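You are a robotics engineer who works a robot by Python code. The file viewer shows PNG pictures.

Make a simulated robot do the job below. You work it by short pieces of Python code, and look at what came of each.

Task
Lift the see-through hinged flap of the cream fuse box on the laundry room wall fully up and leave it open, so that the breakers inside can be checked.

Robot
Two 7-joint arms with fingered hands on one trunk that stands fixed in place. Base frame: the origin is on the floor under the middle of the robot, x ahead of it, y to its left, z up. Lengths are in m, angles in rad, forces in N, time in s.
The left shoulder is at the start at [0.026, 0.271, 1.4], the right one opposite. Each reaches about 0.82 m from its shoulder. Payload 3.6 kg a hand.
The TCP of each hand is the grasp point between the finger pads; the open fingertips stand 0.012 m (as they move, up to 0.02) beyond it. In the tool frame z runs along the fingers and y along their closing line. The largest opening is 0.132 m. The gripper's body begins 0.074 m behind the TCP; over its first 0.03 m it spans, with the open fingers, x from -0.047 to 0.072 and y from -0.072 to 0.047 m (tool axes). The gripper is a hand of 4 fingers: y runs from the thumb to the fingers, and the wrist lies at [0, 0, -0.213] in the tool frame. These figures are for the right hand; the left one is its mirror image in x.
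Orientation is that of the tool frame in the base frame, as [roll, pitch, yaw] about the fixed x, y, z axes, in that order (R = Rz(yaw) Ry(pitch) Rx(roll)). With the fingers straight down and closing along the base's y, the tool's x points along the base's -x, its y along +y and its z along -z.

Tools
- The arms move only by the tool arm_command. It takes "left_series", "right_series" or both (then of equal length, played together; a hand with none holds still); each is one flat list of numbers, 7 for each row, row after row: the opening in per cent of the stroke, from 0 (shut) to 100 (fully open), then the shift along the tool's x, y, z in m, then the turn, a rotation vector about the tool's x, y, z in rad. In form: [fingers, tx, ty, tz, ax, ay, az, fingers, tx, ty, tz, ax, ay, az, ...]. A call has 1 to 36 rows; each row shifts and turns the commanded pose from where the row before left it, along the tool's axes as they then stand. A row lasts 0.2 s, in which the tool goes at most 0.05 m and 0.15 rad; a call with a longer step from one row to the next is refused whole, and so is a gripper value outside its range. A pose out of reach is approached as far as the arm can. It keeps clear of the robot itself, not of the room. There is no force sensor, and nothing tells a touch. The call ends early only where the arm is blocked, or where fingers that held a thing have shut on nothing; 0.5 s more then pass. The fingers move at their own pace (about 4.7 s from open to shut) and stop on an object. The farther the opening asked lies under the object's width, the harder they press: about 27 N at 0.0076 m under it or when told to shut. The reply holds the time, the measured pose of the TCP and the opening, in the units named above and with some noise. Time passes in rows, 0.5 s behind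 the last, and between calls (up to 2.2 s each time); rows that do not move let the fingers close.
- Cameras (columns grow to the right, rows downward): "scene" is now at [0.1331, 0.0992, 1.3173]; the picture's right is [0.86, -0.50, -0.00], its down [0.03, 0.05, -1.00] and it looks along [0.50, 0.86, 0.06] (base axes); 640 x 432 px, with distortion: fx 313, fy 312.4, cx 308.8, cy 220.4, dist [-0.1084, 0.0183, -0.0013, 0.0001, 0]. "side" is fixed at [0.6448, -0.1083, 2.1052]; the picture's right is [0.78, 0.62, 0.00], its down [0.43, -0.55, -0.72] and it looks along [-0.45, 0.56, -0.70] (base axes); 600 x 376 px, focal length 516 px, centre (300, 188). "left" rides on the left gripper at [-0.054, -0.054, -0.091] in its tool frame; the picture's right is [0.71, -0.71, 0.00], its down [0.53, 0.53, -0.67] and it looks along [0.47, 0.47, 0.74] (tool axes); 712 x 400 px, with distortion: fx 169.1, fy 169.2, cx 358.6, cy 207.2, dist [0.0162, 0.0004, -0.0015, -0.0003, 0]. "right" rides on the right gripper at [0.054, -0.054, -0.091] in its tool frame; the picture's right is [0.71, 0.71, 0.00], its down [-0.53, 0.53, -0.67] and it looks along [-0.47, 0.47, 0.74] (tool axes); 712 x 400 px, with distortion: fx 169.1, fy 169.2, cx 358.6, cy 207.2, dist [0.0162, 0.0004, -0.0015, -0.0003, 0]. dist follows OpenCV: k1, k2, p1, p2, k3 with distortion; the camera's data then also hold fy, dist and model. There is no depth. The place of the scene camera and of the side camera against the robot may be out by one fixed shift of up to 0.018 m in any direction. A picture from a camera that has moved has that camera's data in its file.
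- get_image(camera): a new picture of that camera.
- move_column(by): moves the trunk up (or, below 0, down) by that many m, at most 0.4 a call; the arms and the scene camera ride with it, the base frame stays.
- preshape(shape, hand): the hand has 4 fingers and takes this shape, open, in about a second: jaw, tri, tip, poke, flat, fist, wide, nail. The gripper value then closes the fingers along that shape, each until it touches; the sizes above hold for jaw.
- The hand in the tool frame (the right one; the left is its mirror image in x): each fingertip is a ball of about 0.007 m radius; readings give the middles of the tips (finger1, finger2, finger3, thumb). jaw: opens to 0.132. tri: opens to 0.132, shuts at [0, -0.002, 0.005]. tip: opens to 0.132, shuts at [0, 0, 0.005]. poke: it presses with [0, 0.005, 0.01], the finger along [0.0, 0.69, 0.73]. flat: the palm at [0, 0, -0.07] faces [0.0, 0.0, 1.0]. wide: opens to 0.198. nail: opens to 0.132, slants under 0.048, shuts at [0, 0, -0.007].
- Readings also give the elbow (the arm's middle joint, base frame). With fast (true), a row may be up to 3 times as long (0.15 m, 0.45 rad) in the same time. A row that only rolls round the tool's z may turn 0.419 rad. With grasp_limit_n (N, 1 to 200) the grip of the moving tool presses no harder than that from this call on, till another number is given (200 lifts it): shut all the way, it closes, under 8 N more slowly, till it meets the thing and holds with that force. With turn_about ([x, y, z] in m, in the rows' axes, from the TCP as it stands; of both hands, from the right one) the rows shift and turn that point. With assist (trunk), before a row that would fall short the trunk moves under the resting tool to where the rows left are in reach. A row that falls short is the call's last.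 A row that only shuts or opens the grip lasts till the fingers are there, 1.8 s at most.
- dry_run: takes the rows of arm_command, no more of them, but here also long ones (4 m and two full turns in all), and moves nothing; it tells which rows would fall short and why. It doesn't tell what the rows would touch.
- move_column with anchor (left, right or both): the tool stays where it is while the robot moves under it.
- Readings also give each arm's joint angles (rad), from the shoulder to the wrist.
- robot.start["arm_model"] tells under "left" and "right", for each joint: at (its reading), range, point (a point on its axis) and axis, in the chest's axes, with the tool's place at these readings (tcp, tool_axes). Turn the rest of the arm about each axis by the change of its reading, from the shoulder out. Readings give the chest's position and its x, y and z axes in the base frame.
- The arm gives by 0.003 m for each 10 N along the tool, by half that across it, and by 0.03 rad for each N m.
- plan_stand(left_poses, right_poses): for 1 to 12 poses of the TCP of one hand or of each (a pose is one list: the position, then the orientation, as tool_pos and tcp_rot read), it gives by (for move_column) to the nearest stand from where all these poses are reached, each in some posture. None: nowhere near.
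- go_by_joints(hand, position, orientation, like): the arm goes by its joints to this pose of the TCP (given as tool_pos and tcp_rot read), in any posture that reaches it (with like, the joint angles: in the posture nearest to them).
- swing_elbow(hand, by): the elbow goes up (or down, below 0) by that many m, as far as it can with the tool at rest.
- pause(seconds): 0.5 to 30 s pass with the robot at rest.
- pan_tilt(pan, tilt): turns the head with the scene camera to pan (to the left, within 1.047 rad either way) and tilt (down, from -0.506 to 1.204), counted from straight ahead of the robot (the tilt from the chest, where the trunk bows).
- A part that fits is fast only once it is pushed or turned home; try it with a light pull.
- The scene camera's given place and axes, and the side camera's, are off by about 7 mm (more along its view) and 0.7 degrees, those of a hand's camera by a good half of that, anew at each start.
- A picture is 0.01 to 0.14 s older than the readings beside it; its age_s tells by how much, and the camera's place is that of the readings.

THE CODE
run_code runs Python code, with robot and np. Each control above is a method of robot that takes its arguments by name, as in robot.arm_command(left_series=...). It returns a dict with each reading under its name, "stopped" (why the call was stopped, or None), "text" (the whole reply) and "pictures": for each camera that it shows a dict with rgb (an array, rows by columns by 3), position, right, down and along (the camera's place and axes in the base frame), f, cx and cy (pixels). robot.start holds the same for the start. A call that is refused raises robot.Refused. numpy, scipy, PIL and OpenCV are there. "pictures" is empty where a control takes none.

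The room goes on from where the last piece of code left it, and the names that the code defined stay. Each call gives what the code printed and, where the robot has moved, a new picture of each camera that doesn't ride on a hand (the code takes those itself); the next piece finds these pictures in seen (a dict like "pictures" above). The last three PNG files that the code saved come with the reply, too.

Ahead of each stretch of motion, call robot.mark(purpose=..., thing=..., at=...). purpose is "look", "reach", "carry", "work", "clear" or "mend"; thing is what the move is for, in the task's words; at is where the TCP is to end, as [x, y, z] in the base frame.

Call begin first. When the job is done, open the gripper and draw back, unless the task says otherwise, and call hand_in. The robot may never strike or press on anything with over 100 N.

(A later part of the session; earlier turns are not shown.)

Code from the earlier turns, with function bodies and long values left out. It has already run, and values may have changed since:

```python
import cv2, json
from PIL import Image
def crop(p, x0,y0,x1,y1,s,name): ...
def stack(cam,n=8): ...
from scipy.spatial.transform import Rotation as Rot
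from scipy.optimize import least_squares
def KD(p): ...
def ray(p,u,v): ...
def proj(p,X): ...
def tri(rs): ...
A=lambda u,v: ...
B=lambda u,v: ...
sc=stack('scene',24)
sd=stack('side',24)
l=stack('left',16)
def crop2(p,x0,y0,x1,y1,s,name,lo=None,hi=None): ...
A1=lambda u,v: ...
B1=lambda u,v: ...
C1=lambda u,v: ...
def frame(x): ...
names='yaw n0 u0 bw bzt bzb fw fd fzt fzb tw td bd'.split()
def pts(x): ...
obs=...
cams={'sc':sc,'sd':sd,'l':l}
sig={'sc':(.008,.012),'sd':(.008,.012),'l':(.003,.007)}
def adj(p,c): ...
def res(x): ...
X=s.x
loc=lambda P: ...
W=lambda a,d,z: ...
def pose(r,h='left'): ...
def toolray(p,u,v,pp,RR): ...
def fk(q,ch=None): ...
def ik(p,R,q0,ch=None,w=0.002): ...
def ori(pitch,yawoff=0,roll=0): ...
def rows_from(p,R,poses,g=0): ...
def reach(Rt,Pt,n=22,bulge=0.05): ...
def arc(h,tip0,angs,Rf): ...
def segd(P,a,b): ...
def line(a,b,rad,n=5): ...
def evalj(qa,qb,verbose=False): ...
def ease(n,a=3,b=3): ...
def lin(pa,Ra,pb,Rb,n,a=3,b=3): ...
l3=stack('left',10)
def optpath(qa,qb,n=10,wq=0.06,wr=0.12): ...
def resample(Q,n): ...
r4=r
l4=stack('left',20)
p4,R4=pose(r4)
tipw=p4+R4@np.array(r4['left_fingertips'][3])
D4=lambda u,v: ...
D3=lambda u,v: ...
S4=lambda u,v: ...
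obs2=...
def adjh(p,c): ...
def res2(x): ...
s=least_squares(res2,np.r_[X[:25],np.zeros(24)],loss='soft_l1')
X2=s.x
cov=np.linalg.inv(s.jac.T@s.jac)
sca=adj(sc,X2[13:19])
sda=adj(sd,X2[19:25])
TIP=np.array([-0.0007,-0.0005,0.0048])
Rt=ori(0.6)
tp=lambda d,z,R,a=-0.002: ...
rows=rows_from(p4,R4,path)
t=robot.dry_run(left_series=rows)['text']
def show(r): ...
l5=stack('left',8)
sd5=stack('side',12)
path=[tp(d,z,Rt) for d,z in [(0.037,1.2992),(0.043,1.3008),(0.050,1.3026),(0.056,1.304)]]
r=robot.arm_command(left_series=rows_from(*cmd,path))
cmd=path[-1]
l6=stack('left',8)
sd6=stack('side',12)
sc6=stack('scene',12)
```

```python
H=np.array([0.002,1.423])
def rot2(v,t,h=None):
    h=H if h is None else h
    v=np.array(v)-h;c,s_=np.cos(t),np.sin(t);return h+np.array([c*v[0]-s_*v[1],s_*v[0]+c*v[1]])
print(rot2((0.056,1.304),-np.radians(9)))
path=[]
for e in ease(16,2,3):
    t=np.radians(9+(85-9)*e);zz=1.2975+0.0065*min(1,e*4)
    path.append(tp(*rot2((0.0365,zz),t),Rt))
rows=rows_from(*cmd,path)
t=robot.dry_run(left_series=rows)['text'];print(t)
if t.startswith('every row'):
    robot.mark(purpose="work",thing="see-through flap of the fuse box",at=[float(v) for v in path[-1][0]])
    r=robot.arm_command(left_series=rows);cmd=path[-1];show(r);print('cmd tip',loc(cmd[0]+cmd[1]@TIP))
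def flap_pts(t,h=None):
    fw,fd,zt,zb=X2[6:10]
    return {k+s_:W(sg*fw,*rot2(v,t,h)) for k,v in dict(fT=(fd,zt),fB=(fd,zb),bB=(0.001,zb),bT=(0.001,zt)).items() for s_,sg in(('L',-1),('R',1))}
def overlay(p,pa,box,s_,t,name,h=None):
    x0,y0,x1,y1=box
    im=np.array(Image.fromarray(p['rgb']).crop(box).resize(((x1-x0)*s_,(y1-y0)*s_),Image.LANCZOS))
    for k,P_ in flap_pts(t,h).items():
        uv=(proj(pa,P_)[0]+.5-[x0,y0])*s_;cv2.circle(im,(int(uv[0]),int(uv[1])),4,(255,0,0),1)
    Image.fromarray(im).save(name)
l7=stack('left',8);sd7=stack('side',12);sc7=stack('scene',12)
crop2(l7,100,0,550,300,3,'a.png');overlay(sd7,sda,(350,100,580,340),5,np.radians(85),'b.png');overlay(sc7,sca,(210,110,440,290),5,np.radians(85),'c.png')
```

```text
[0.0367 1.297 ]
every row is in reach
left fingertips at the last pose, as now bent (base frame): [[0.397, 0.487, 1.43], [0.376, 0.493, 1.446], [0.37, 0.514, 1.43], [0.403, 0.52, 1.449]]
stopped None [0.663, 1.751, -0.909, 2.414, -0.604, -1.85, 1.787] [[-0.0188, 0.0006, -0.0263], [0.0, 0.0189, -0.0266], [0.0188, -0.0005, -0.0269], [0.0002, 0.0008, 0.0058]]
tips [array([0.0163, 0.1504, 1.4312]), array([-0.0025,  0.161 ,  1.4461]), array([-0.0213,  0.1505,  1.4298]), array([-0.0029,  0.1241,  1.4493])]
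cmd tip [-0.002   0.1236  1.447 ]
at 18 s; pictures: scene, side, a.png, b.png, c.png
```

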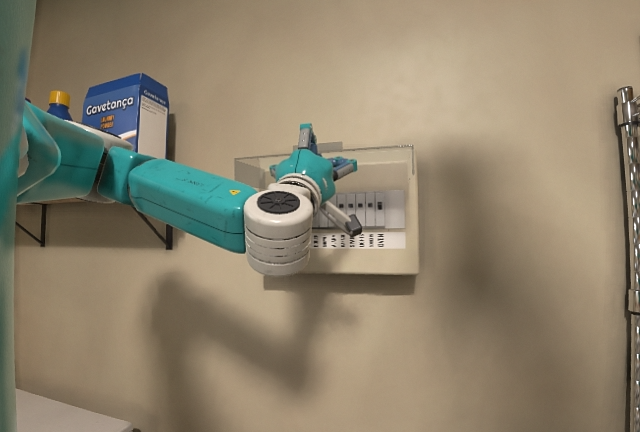

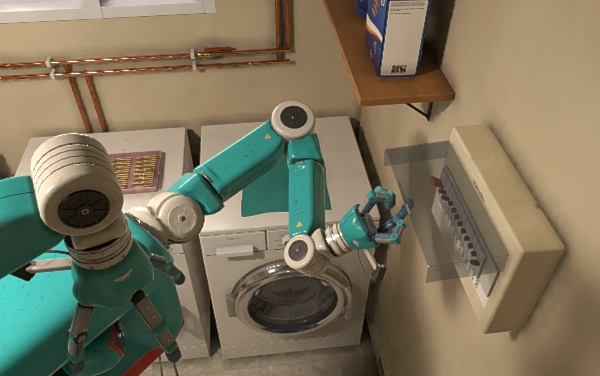

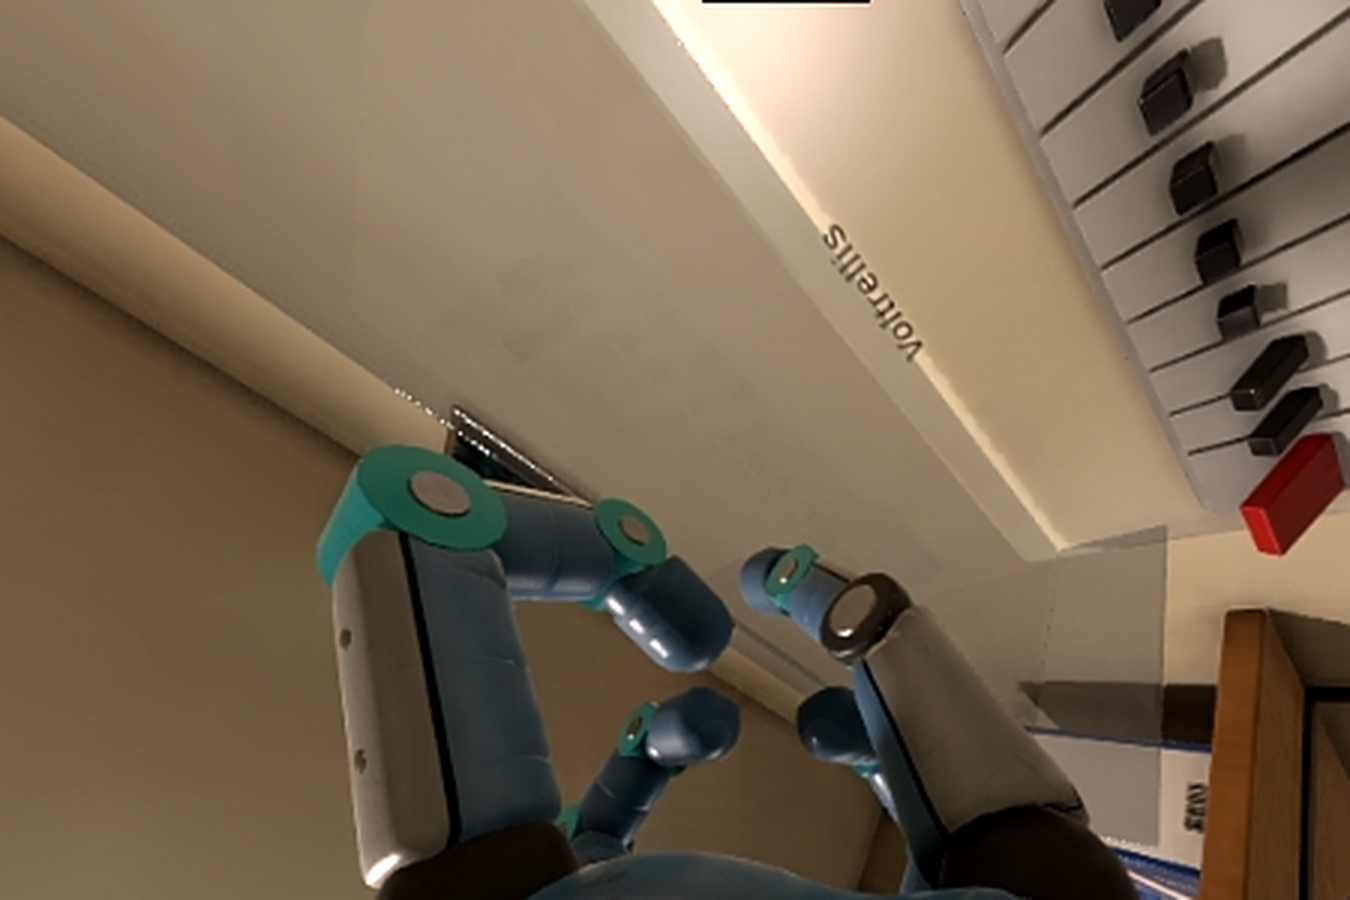

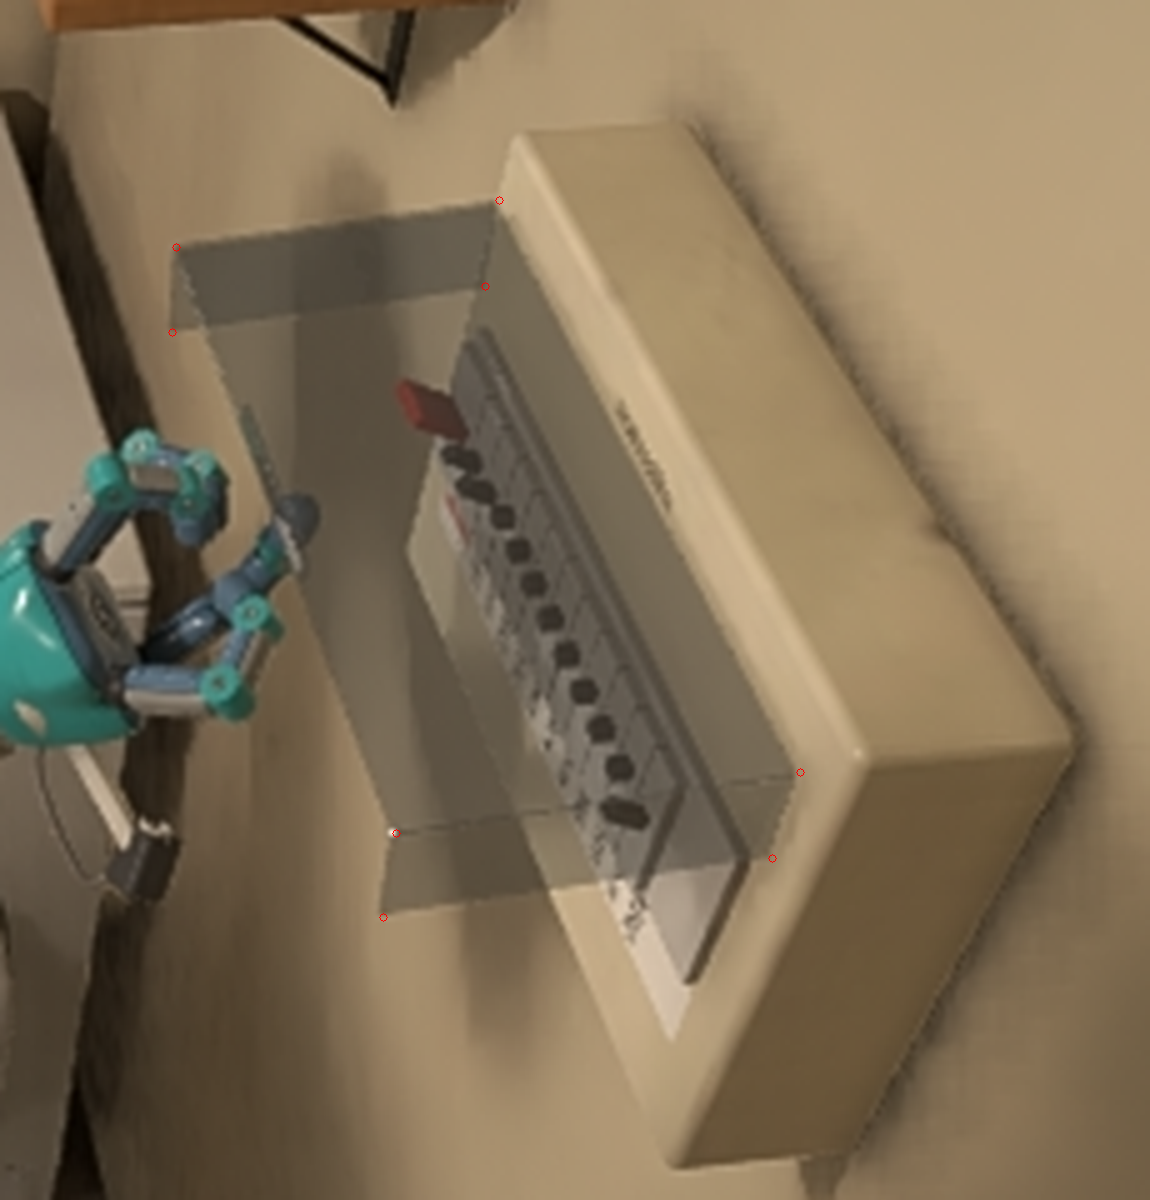

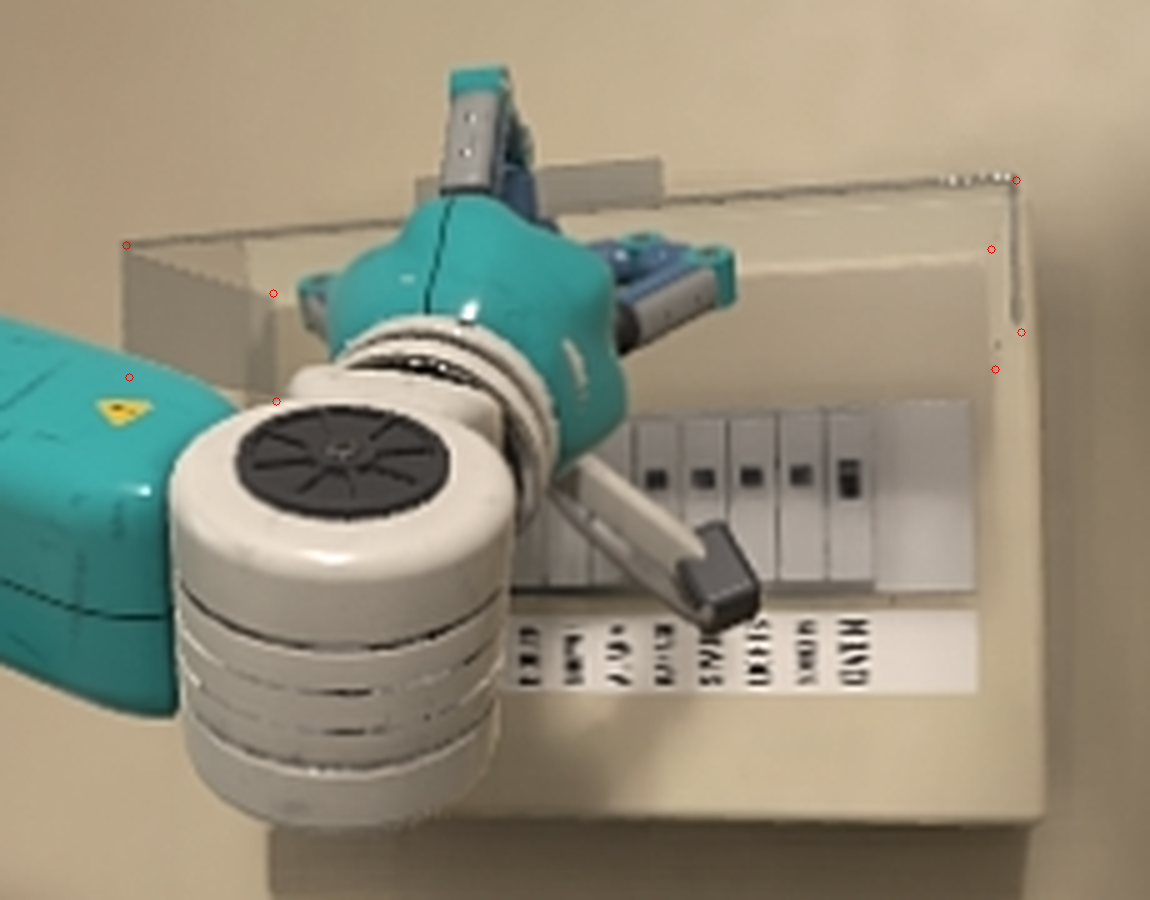

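```python
def tipang(r):
    p,R=pose(r);t=loc(p+R@np.array(r['left_fingertips'][3]))[1:]-H
    rad=np.linalg.norm(t);return np.degrees(np.arctan2(t[0],-t[1])-np.arcsin(0.0345/rad))
print(tipang(r));off=tipang(r)-85;th0=np.array(r['left_fingertips'][3])
robot.mark(purpose="work",thing="see-through flap of the fuse box",at=[float(v) for v in tp(*rot2((0.0365,1.304),np.radians(105)),Rt)[0]])
ang=85;log=[]
for goal in (91,94.5,98,101.5,105):
    path=[tp(*rot2((0.0365,1.304),np.radians(a_)),Rt) for a_ in np.linspace(ang,goal,3)[1:]]
    r=robot.arm_command(left_series=rows_from(*cmd,path));cmd=path[-1];ang=goal
    dth=np.array(r['left_fingertips'][3])-th0;lag=goal+off-tipang(r)
    print(goal,round(lag,2),dth,r['stopped'],loc(pose(r)[0])-loc(cmd[0]))
    log.append((goal,stack('scene',6),stack('side',6)))
    if r['stopped'] or lag>1.2 or np.linalg.norm(dth)>0.002:break
_,sc8,sd8=log[-1];l8=stack('left',6)
crop2(l8,100,0,550,300,3,'a.png');overlay(sd8,sda,(350,80,580,320),5,np.radians(ang),'b.png');overlay(sc8,sca,(210,90,440,290),5,np.radians(ang),'c.png')
```

```text
86.125302782785
91 1.09 [-0.0001 -0.0007 -0.0001] None [-0.0012  0.0018 -0.0009]
94.5 0.95 [ 0.     -0.0007 -0.0009] None [-0.0013  0.0002 -0.0001]
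98 0.86 [ 0.     -0.0007 -0.0009] None [-0.001   0.0007  0.0002]
101.5 2.83 [ 0.     -0.0007 -0.0009] None [-0.0005  0.0025 -0.0036]
at 21 s; pictures: scene, side, a.png, b.png, c.png
```

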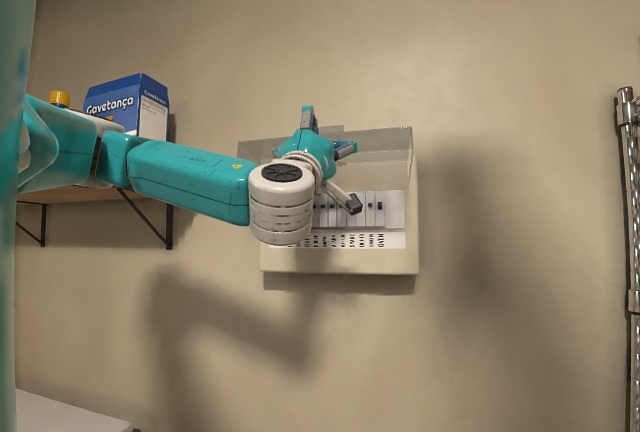

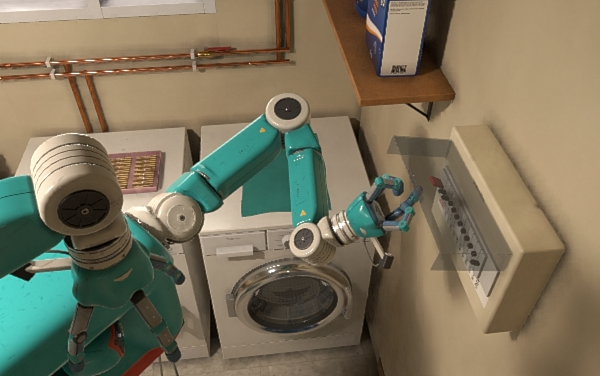

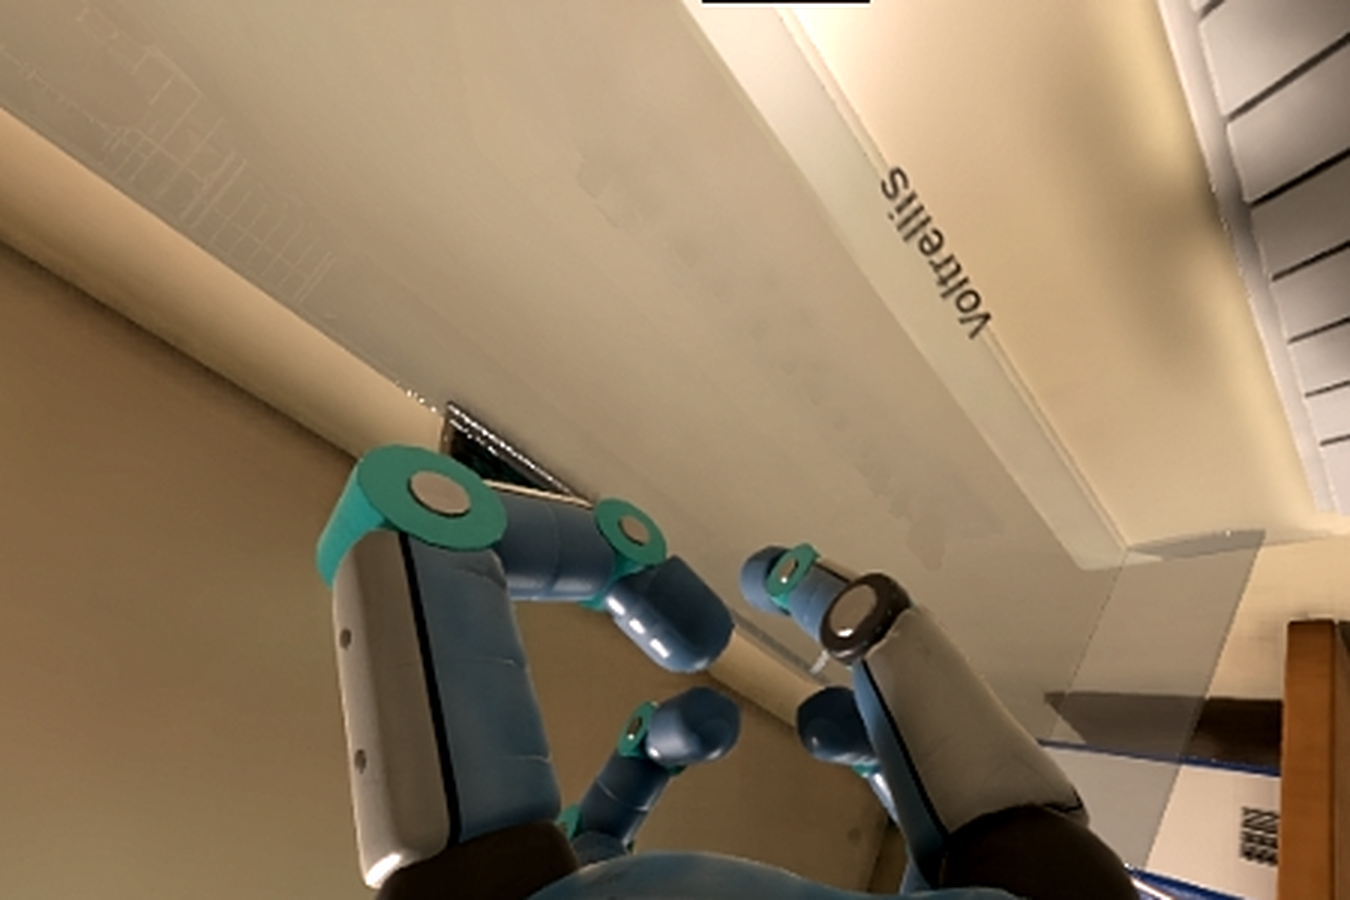

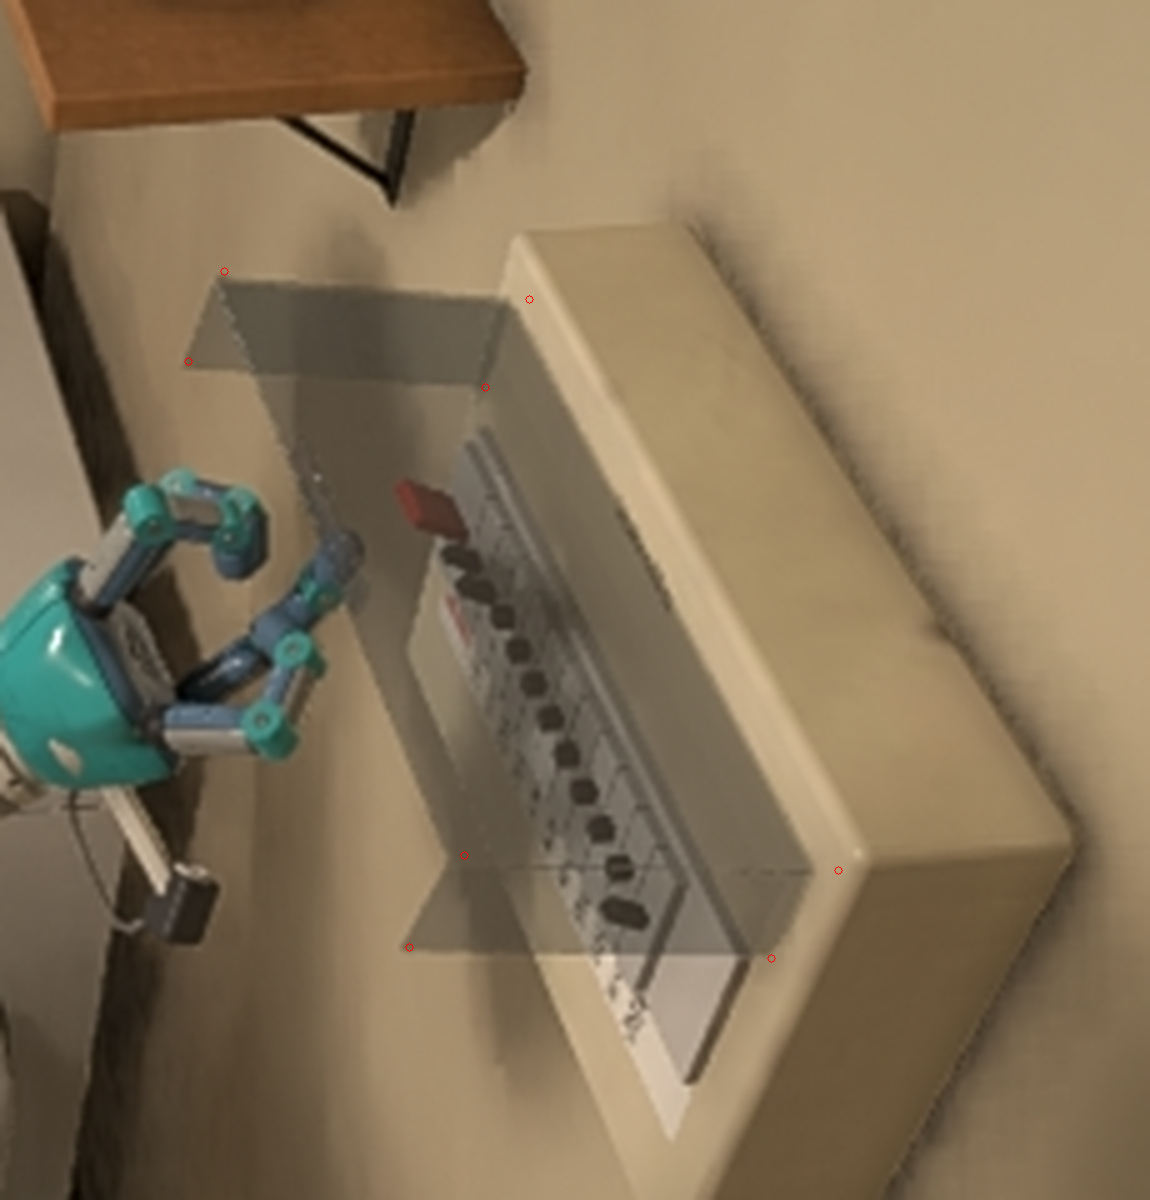

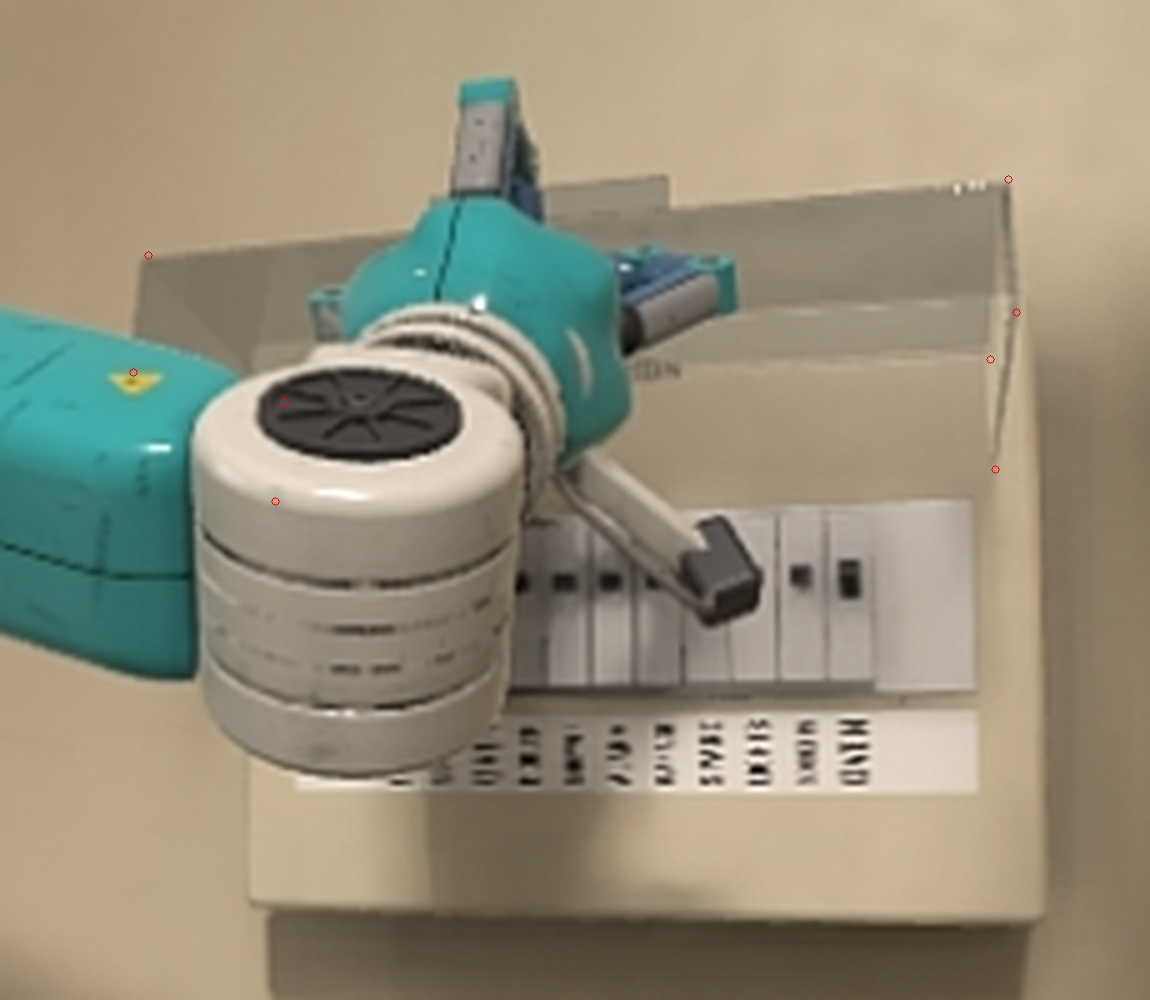

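```python
print(r['text'])
print(Rot.from_matrix(cmd[1].T@pose(r)[1]).as_rotvec())
print(robot.dry_run(left_series=[0]*7)['text'],cmd[0]+cmd[1]@TIP)
def edge_angle(p,guess):
    g=p['rgb'].astype(float).mean(2);out=[]
    for a_ in np.linspace(0.07,0.11,9):
        f=lambda t:proj(sca,W(a_,*rot2((X2[7],X2[9]),np.radians(t))))[0]
        u,v=f(guess);u=int(round(u));v0=int(round(v))
        col=g[v0-7:v0+7,u-1:u+2].mean(1);dd=-np.diff(col);k=np.argmax(dd[1:-1])+1
        w=np.maximum(dd[k-1:k+2],0);ve=v0-7+.5+(w@np.arange(k-1,k+2))/w.sum()
        ts=np.linspace(guess-15,guess+15,61);out.append(np.interp(-ve,[-f(t)[1] for t in ts],ts))
    return round(np.mean(out),2),round(np.std(out),2)
print(85,edge_angle(sc7,85))
for g_,a_,b_ in log:print(g_,edge_angle(a_,g_))
Image.fromarray(np.hstack([l_['rgb'][165:300,335:480] for l_ in (l5,l7,l8)])).resize((1305,405),Image.LANCZOS).save('a.png')
```

```text
clock: 21.2
left_tool_pos: [0.4074, 0.5227, 1.4746]
left_tcp_rot: [0.98, 0.001, 2.358]
left_opening: 0.0
left_shape: poke
left_fingertips: [[-0.0188, 0.0006, -0.0263], [0.0, 0.0189, -0.0266], [0.0188, -0.0005, -0.0269], [0.0002, 0.0001, 0.0049]]
left_joint angles: [0.705, 1.806, -0.853, 2.391, -0.504, -1.773, 1.791]
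left_elbow: [0.0766, 0.5854, 1.4407]
right_tool_pos: [0.2875, 0.0309, 1.5729]
right_tcp_rot: [3.141, -0.002, 3.141]
right_opening: 0.1319
right_shape: jaw
right_fingertips: [[0.0724, 0.0004, 0.0049], [0.0002, 0.0723, 0.0049], [-0.0721, -0.0001, 0.0052], [-0.0001, -0.0729, 0.0051]]
right_joint angles: [2.7, 0.447, -1.717, 0.979, -0.41, 1.89, 2.712]
right_elbow: [0.1636, -0.2048, 1.6712]
left joints allow a turn about the tool's z of: [4.712, -1.222]
trunk travel left (down, up): [-0.638, 0.038]
chest position: [0.001, -0.0005, 1.3601]
chest axes: [[1.0, 0.0, -0.0009], [0.0, 1.0, -0.0002], [0.0009, 0.0002, 1.0]]
head pan, tilt: [1.045, -0.056]
[0.0092 0.004  0.0015]
every row is in reach
left fingertips at the last pose, as now bent (base frame): [[0.406, 0.495, 1.463], [0.385, 0.501, 1.479], [0.379, 0.522, 1.463], [0.411, 0.528, 1.481]] [0.413  0.5266 1.4805]
85 (np.float64(86.05), np.float64(0.08))
91 (np.float64(91.84), np.float64(0.11))
94.5 (np.float64(95.6), np.float64(0.09))
98 (np.float64(98.76), np.float64(0.13))
101.5 (np.float64(101.1), np.float64(0.13))
at 21 s; pictures: scene, side, a.png
```

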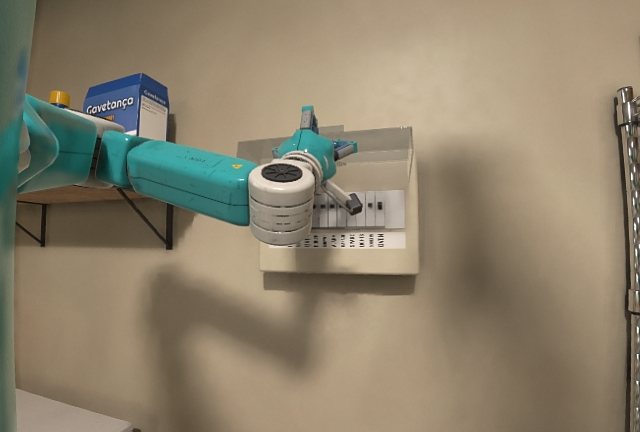

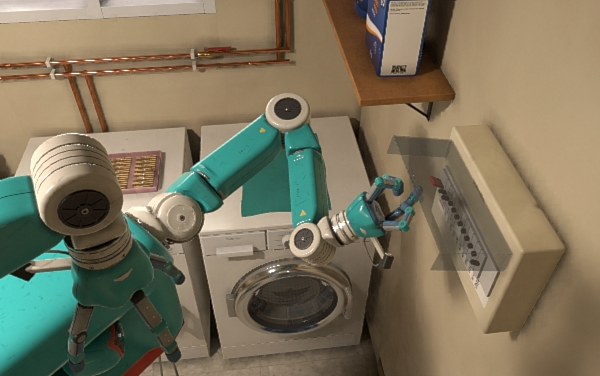

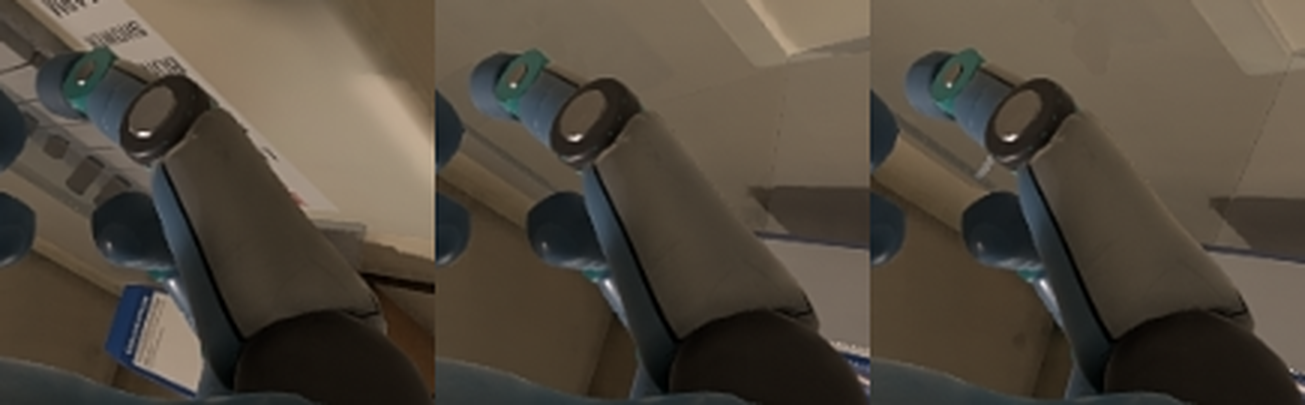

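```python
goal=103.5
path=[tp(*rot2((0.0365,1.304),np.radians(a_)),Rt) for a_ in np.linspace(ang,goal,3)[1:]]
robot.mark(purpose="work",thing="see-through flap of the fuse box",at=[float(v) for v in path[-1][0]])
r=robot.arm_command(left_series=rows_from(*cmd,path));cmd=path[-1];ang=goal
print(r['stopped'],tipang(r),r['left_fingertips'][3],loc(pose(r)[0])-loc(cmd[0]),Rot.from_matrix(cmd[1].T@pose(r)[1]).as_rotvec())
sc9=stack('scene',8);print(edge_angle(sc9,102))
```

```text
None 99.85933525132737 [0.0002, 0.0001, 0.0049] [-0.0005  0.0041 -0.0073] [0.0172 0.0013 0.002 ]
(np.float64(100.98), np.float64(0.11))
at 22 s; pictures: scene, side
```

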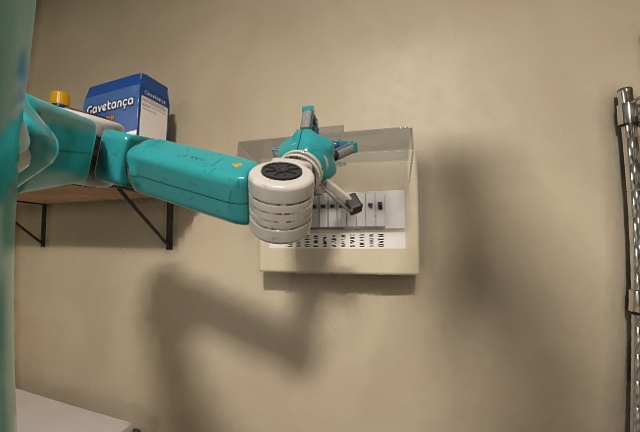

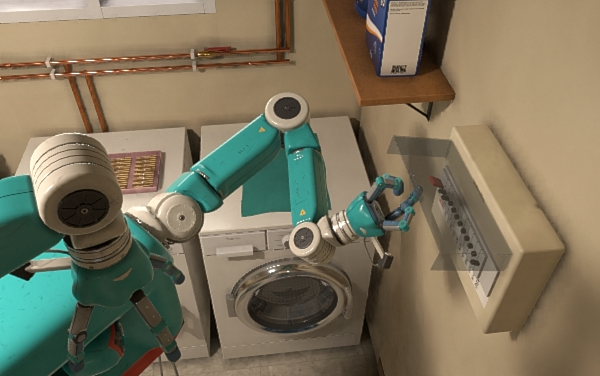

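```python
path=[tp(*rot2((0.0365,1.304),np.radians(a_)),Rt) for a_ in (100.5,96.5,93)]
robot.mark(purpose="clear",thing="see-through flap of the fuse box",at=[float(v) for v in path[-1][0]])
r=robot.arm_command(left_series=rows_from(*cmd,path));cmd=path[-1];show(r);print(tipang(r))
sc10=stack('scene',8);print(edge_angle(sc10,100))
for a_,d_,z_,pit,yw in [(0,0.22,1.25,0.6,0),(0.03,0.22,1.25,0.6,-0.2),(0.08,0.24,1.25,0.5,-0.3),(0.05,0.25,1.2,0.4,-0.3)]:
    Re=ori(pit,yw);pth=lin(*cmd,W(a_,d_,z_),Re,12)
    print(robot.dry_run(left_series=rows_from(*cmd,pth))['text'][:150]);q=np.array(r['left_joint angles'])
    for pp,RR in pth[1::2]:
        q,e=ik(pp,RR,q);print('  ',np.round(q,2),round(e,4),np.round(fk(q)[2][5],2))
```

```text
stopped None [0.674, 1.785, -0.871, 2.407, -0.553, -1.813, 1.792] [[-0.0188, 0.0006, -0.0263], [0.0, 0.0189, -0.0266], [0.0188, -0.0005, -0.0269], [0.0002, 0.0001, 0.0049]]
tips [array([0.0146, 0.1454, 1.4471]), array([-0.0042,  0.156 ,  1.462 ]), array([-0.023 ,  0.1454,  1.4457]), array([-0.0046,  0.1193,  1.4641])]
93.2067408800549
(np.float64(101.07), np.float64(0.11))
every row is in reach
left fingertips at the last pose, as now bent (base frame): [[0.334, 0.419, 1.235], [0.313, 0.425, 1.251], [0.308, 0.446, 1.235]
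   [ 0.64  1.74 -0.91  2.42 -0.64 -1.86  1.79] 0.0 [0.27 0.39 1.32]
   [ 0.57  1.64 -0.98  2.44 -0.79 -1.96  1.75] 0.0 [0.26 0.37 1.28]
   [ 0.41  1.51 -0.93  2.43 -0.98 -1.99  1.68] 0.0 [0.25 0.36 1.24]
   [ 0.28  1.37 -0.93  2.39 -1.17 -1.99  1.63] 0.0 [0.23 0.35 1.19]
   [ 0.2   1.24 -0.96  2.33 -1.32 -1.99  1.62] 0.0 [0.22 0.33 1.15]
   [ 0.16  1.18 -0.98  2.29 -1.39 -1.99  1.62] 0.0 [0.21 0.32 1.13]
every row is in reach
left fingertips at the last pose, as now bent (base frame): [[0.349, 0.399, 1.236], [0.33, 0.409, 1.251], [0.328, 0.431, 1.236],
   [ 0.64  1.74 -0.91  2.42 -0.64 -1.84  1.8 ] 0.0 [0.27 0.39 1.32]
   [ 0.57  1.65 -0.98  2.44 -0.8  -1.91  1.79] 0.0 [0.26 0.38 1.28]
   [ 0.51  1.55 -1.06  2.43 -0.97 -1.95  1.78] 0.0 [0.25 0.36 1.24]
   [ 0.45  1.44 -1.15  2.4  -1.13 -1.98  1.77] 0.0 [0.23 0.35 1.19]
   [ 0.4   1.33 -1.22  2.33 -1.28 -1.99  1.78] 0.0 [0.22 0.34 1.15]
   [ 0.37  1.27 -1.24  2.29 -1.34 -1.99  1.79] 0.0 [0.21 0.33 1.13]
every row is in reach
left fingertips at the last pose, as now bent (base frame): [[0.367, 0.35, 1.238], [0.35, 0.362, 1.255], [0.349, 0.383, 1.238], 
   [ 0.65  1.73 -0.91  2.43 -0.63 -1.84  1.78] 0.0 [0.27 0.38 1.32]
   [ 0.6   1.62 -0.98  2.47 -0.78 -1.89  1.75] 0.0 [0.26 0.36 1.28]
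   [ 0.55  1.49 -1.06  2.47 -0.94 -1.92  1.71] 0.0 [0.25 0.34 1.24]
   [ 0.51  1.36 -1.15  2.45 -1.09 -1.93  1.69] 0.0 [0.23 0.32 1.21]
   [ 0.47  1.24 -1.23  2.39 -1.22 -1.92  1.69] 0.0 [0.22 0.3  1.17]
   [ 0.46  1.18 -1.27  2.36 -1.27 -1.92  1.69] 0.0 [0.21 0.29 1.15]
every row is in reach
left fingertips at the last pose, as now bent (base frame): [[0.337, 0.363, 1.191], [0.322, 0.377, 1.208], [0.32, 0.397, 1.19], 
   [ 0.63  1.74 -0.91  2.44 -0.63 -1.85  1.8 ] 0.0 [0.27 0.38 1.32]
   [ 0.56  1.63 -0.99  2.49 -0.79 -1.91  1.78] 0.0 [0.25 0.36 1.27]
   [ 0.49  1.5  -1.09  2.49 -0.96 -1.95  1.76] 0.0 [0.23 0.35 1.23]
   [ 0.42  1.37 -1.19  2.46 -1.12 -1.95  1.75] 0.0 [0.21 0.33 1.18]
   [ 0.37  1.25 -1.29  2.39 -1.25 -1.95  1.77] 0.0 [0.19 0.31 1.14]
   [ 0.34  1.19 -1.33  2.34 -1.3  -1.94  1.79] 0.0 [0.18 0.3  1.12]
at 23 s; pictures: scene, side
```

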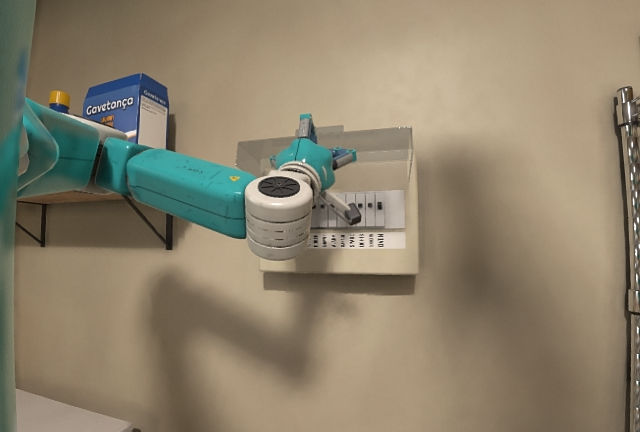

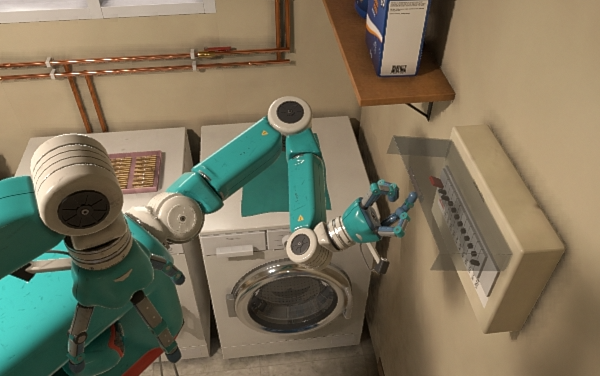

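```python
path=lin(*cmd,W(0.03,0.22,1.24),ori(0.6,-0.2),10)
a=np.array(rows_from(*cmd,path)).reshape(-1,7);a[3:,0]=100
robot.mark(purpose="clear",thing="see-through flap of the fuse box",at=[float(v) for v in path[-1][0]])
r=robot.arm_command(left_series=[float(v) for v in a.ravel()]);cmd=path[-1];print(r['text'])
sc11=stack('scene',10);sd11=stack('side',10);print(edge_angle(sc11,100))
crop(sc11,220,110,440,290,5,'a.png');crop(sd11,370,110,580,350,5,'b.png')
```

```text
clock: 25.4
left_tool_pos: [0.3574, 0.427, 1.2419]
left_tcp_rot: [0.976, 0.006, 2.157]
left_opening: 0.0
left_shape: poke
left_fingertips: [[-0.0188, 0.0006, -0.0263], [0.0, 0.0189, -0.0266], [0.0188, -0.0005, -0.0269], [0.0002, 0.0001, 0.0049]]
left_joint angles: [0.031, 1.114, -0.831, 2.264, -1.454, -1.716, 1.738]
left_elbow: [0.0478, 0.5531, 1.2067]
right_tool_pos: [0.2874, 0.0308, 1.5729]
right_tcp_rot: [3.141, -0.002, 3.141]
right_opening: 0.1319
right_shape: jaw
right_fingertips: [[0.0724, 0.0004, 0.0049], [0.0002, 0.0723, 0.0049], [-0.0721, -0.0001, 0.0052], [-0.0001, -0.0729, 0.0051]]
right_joint angles: [2.697, 0.449, -1.71, 0.984, -0.415, 1.888, 2.717]
right_elbow: [0.1669, -0.2045, 1.6722]
left joints allow a turn about the tool's z of: [4.712, -1.222]
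trunk travel left (down, up): [-0.638, 0.038]
chest position: [0.001, -0.0007, 1.3609]
chest axes: [[1.0, -0.0001, -0.0008], [0.0001, 1.0, -0.0001], [0.0008, 0.0001, 1.0]]
head pan, tilt: [1.045, -0.056]
(np.float64(100.55), np.float64(0.12))
at 25 s; pictures: scene, side, a.png, b.png
```

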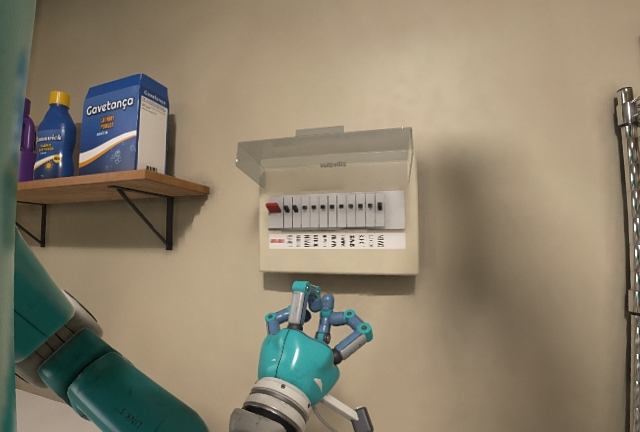

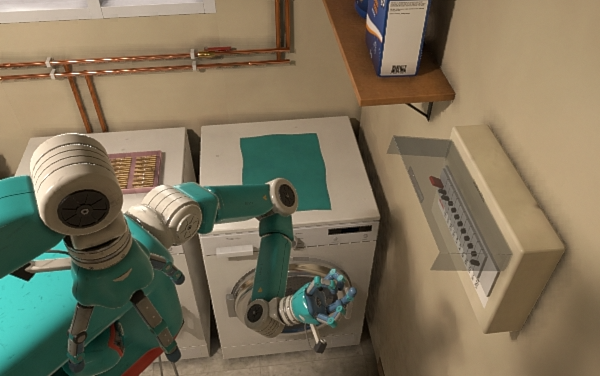

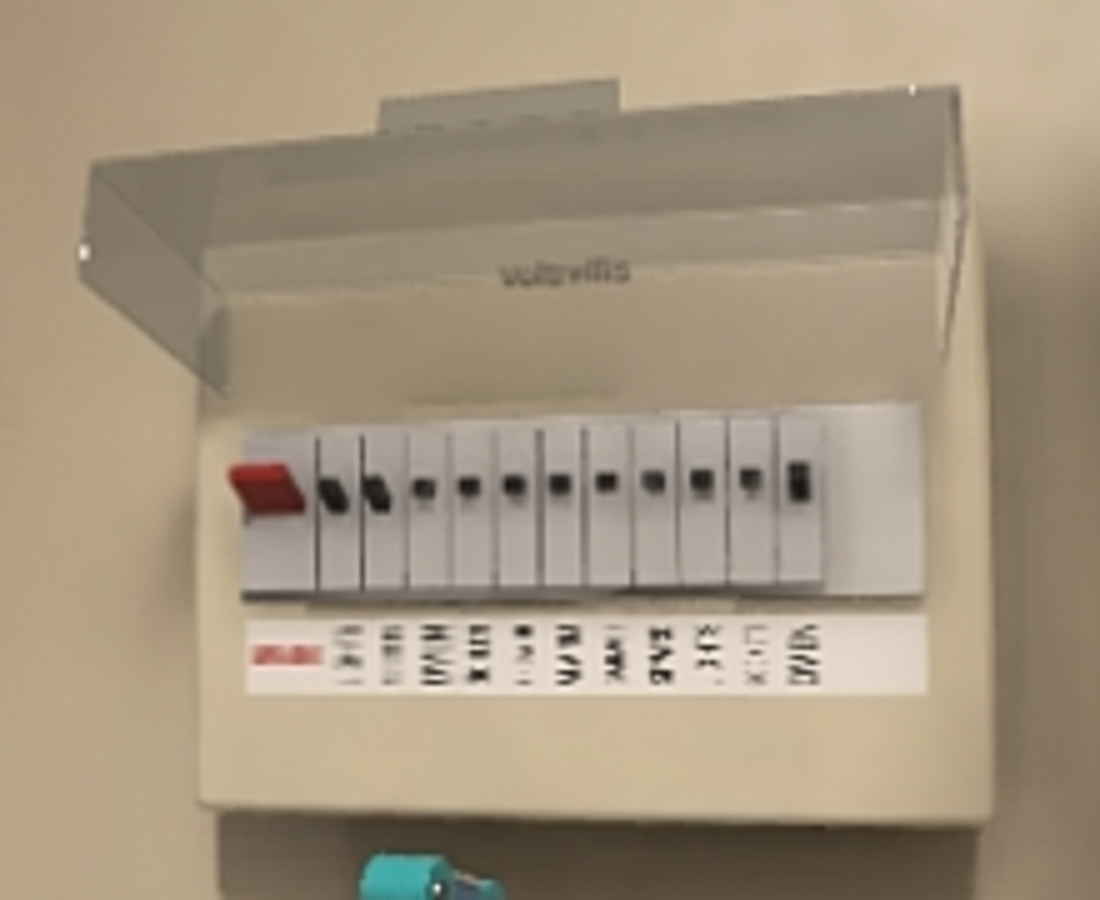

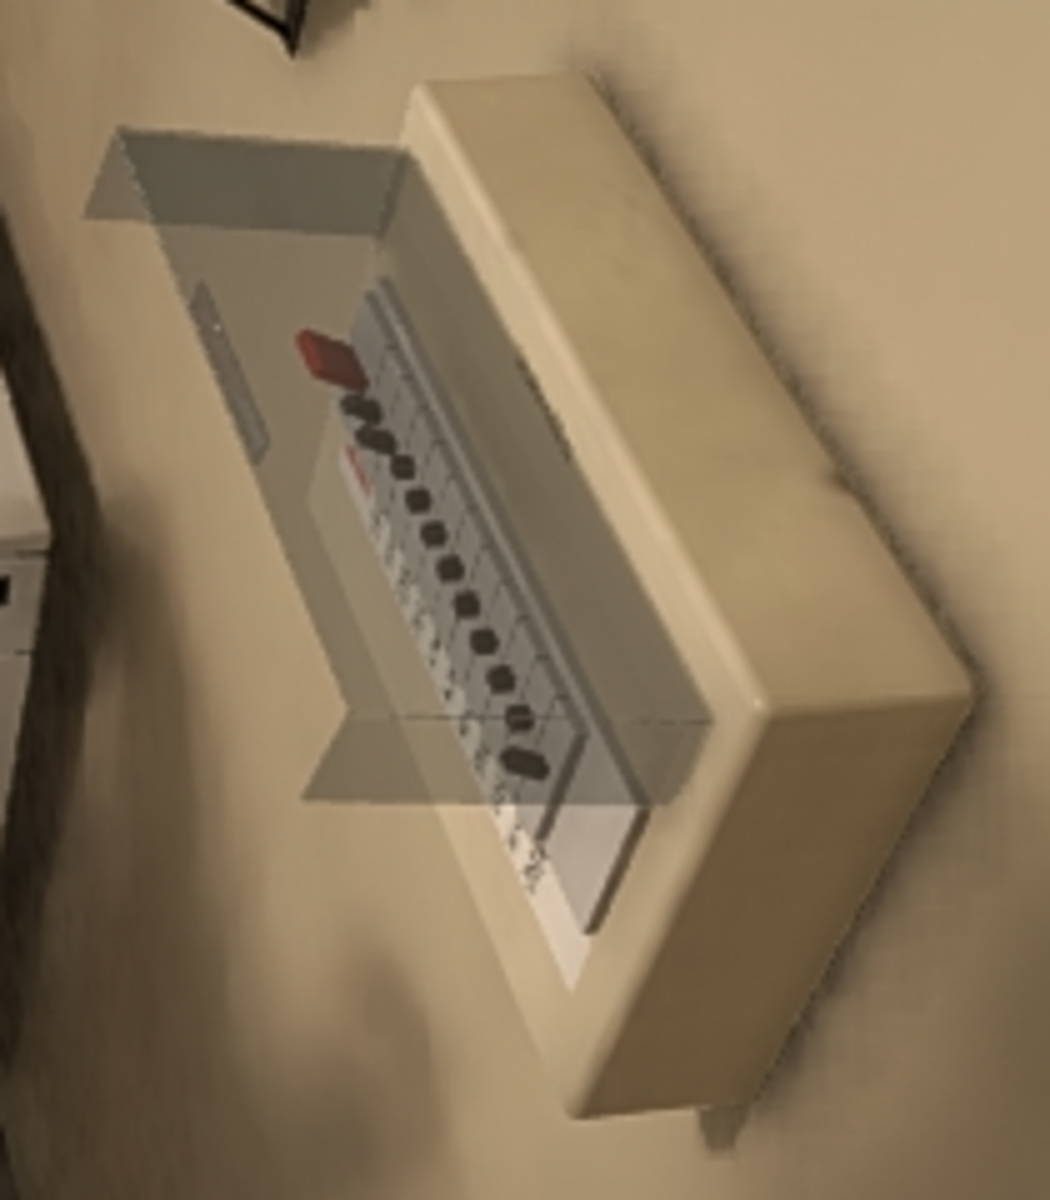

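```python
robot.mark(purpose="clear",thing="see-through flap of the fuse box",at=[float(v) for v in cmd[0]])
r=robot.preshape(shape="jaw",hand="left");print(r['clock'],r['left_opening'])
sc12=stack('scene',10);sd12=stack('side',10);print(edge_angle(sc12,100))
def side_edge(p):
    g=p['rgb'].astype(float).mean(2);o=[]
    for u in range(396,406):
        c=g[130:143,u];hi=c[:3].mean();lo=c[-3:].mean();o.append(130+((c-lo)/(hi-lo)).sum())
    return round(np.mean(o),2)
print([side_edge(p) for p in (log[-2][2],sd8,sd11,sd12)])
```

```text
26.3 0.132
(np.float64(100.62), np.float64(0.15))
[np.float64(138.34), np.float64(136.41), np.float64(136.4), np.float64(136.4)]
at 26 s; pictures: scene, side
```

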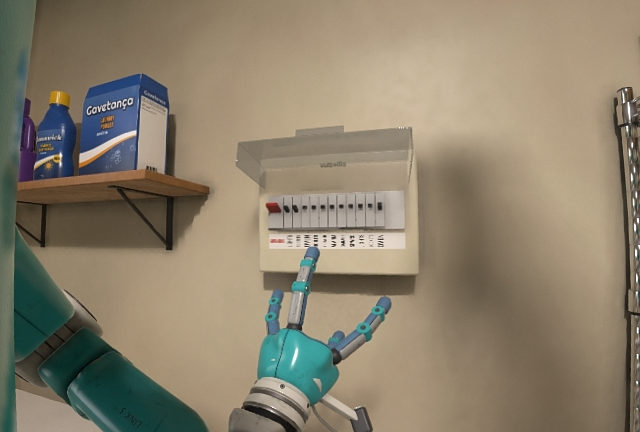

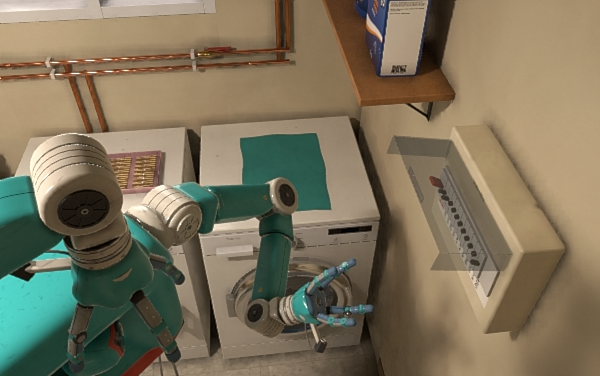

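Request:
hand_in()

```text
Handed in.
```

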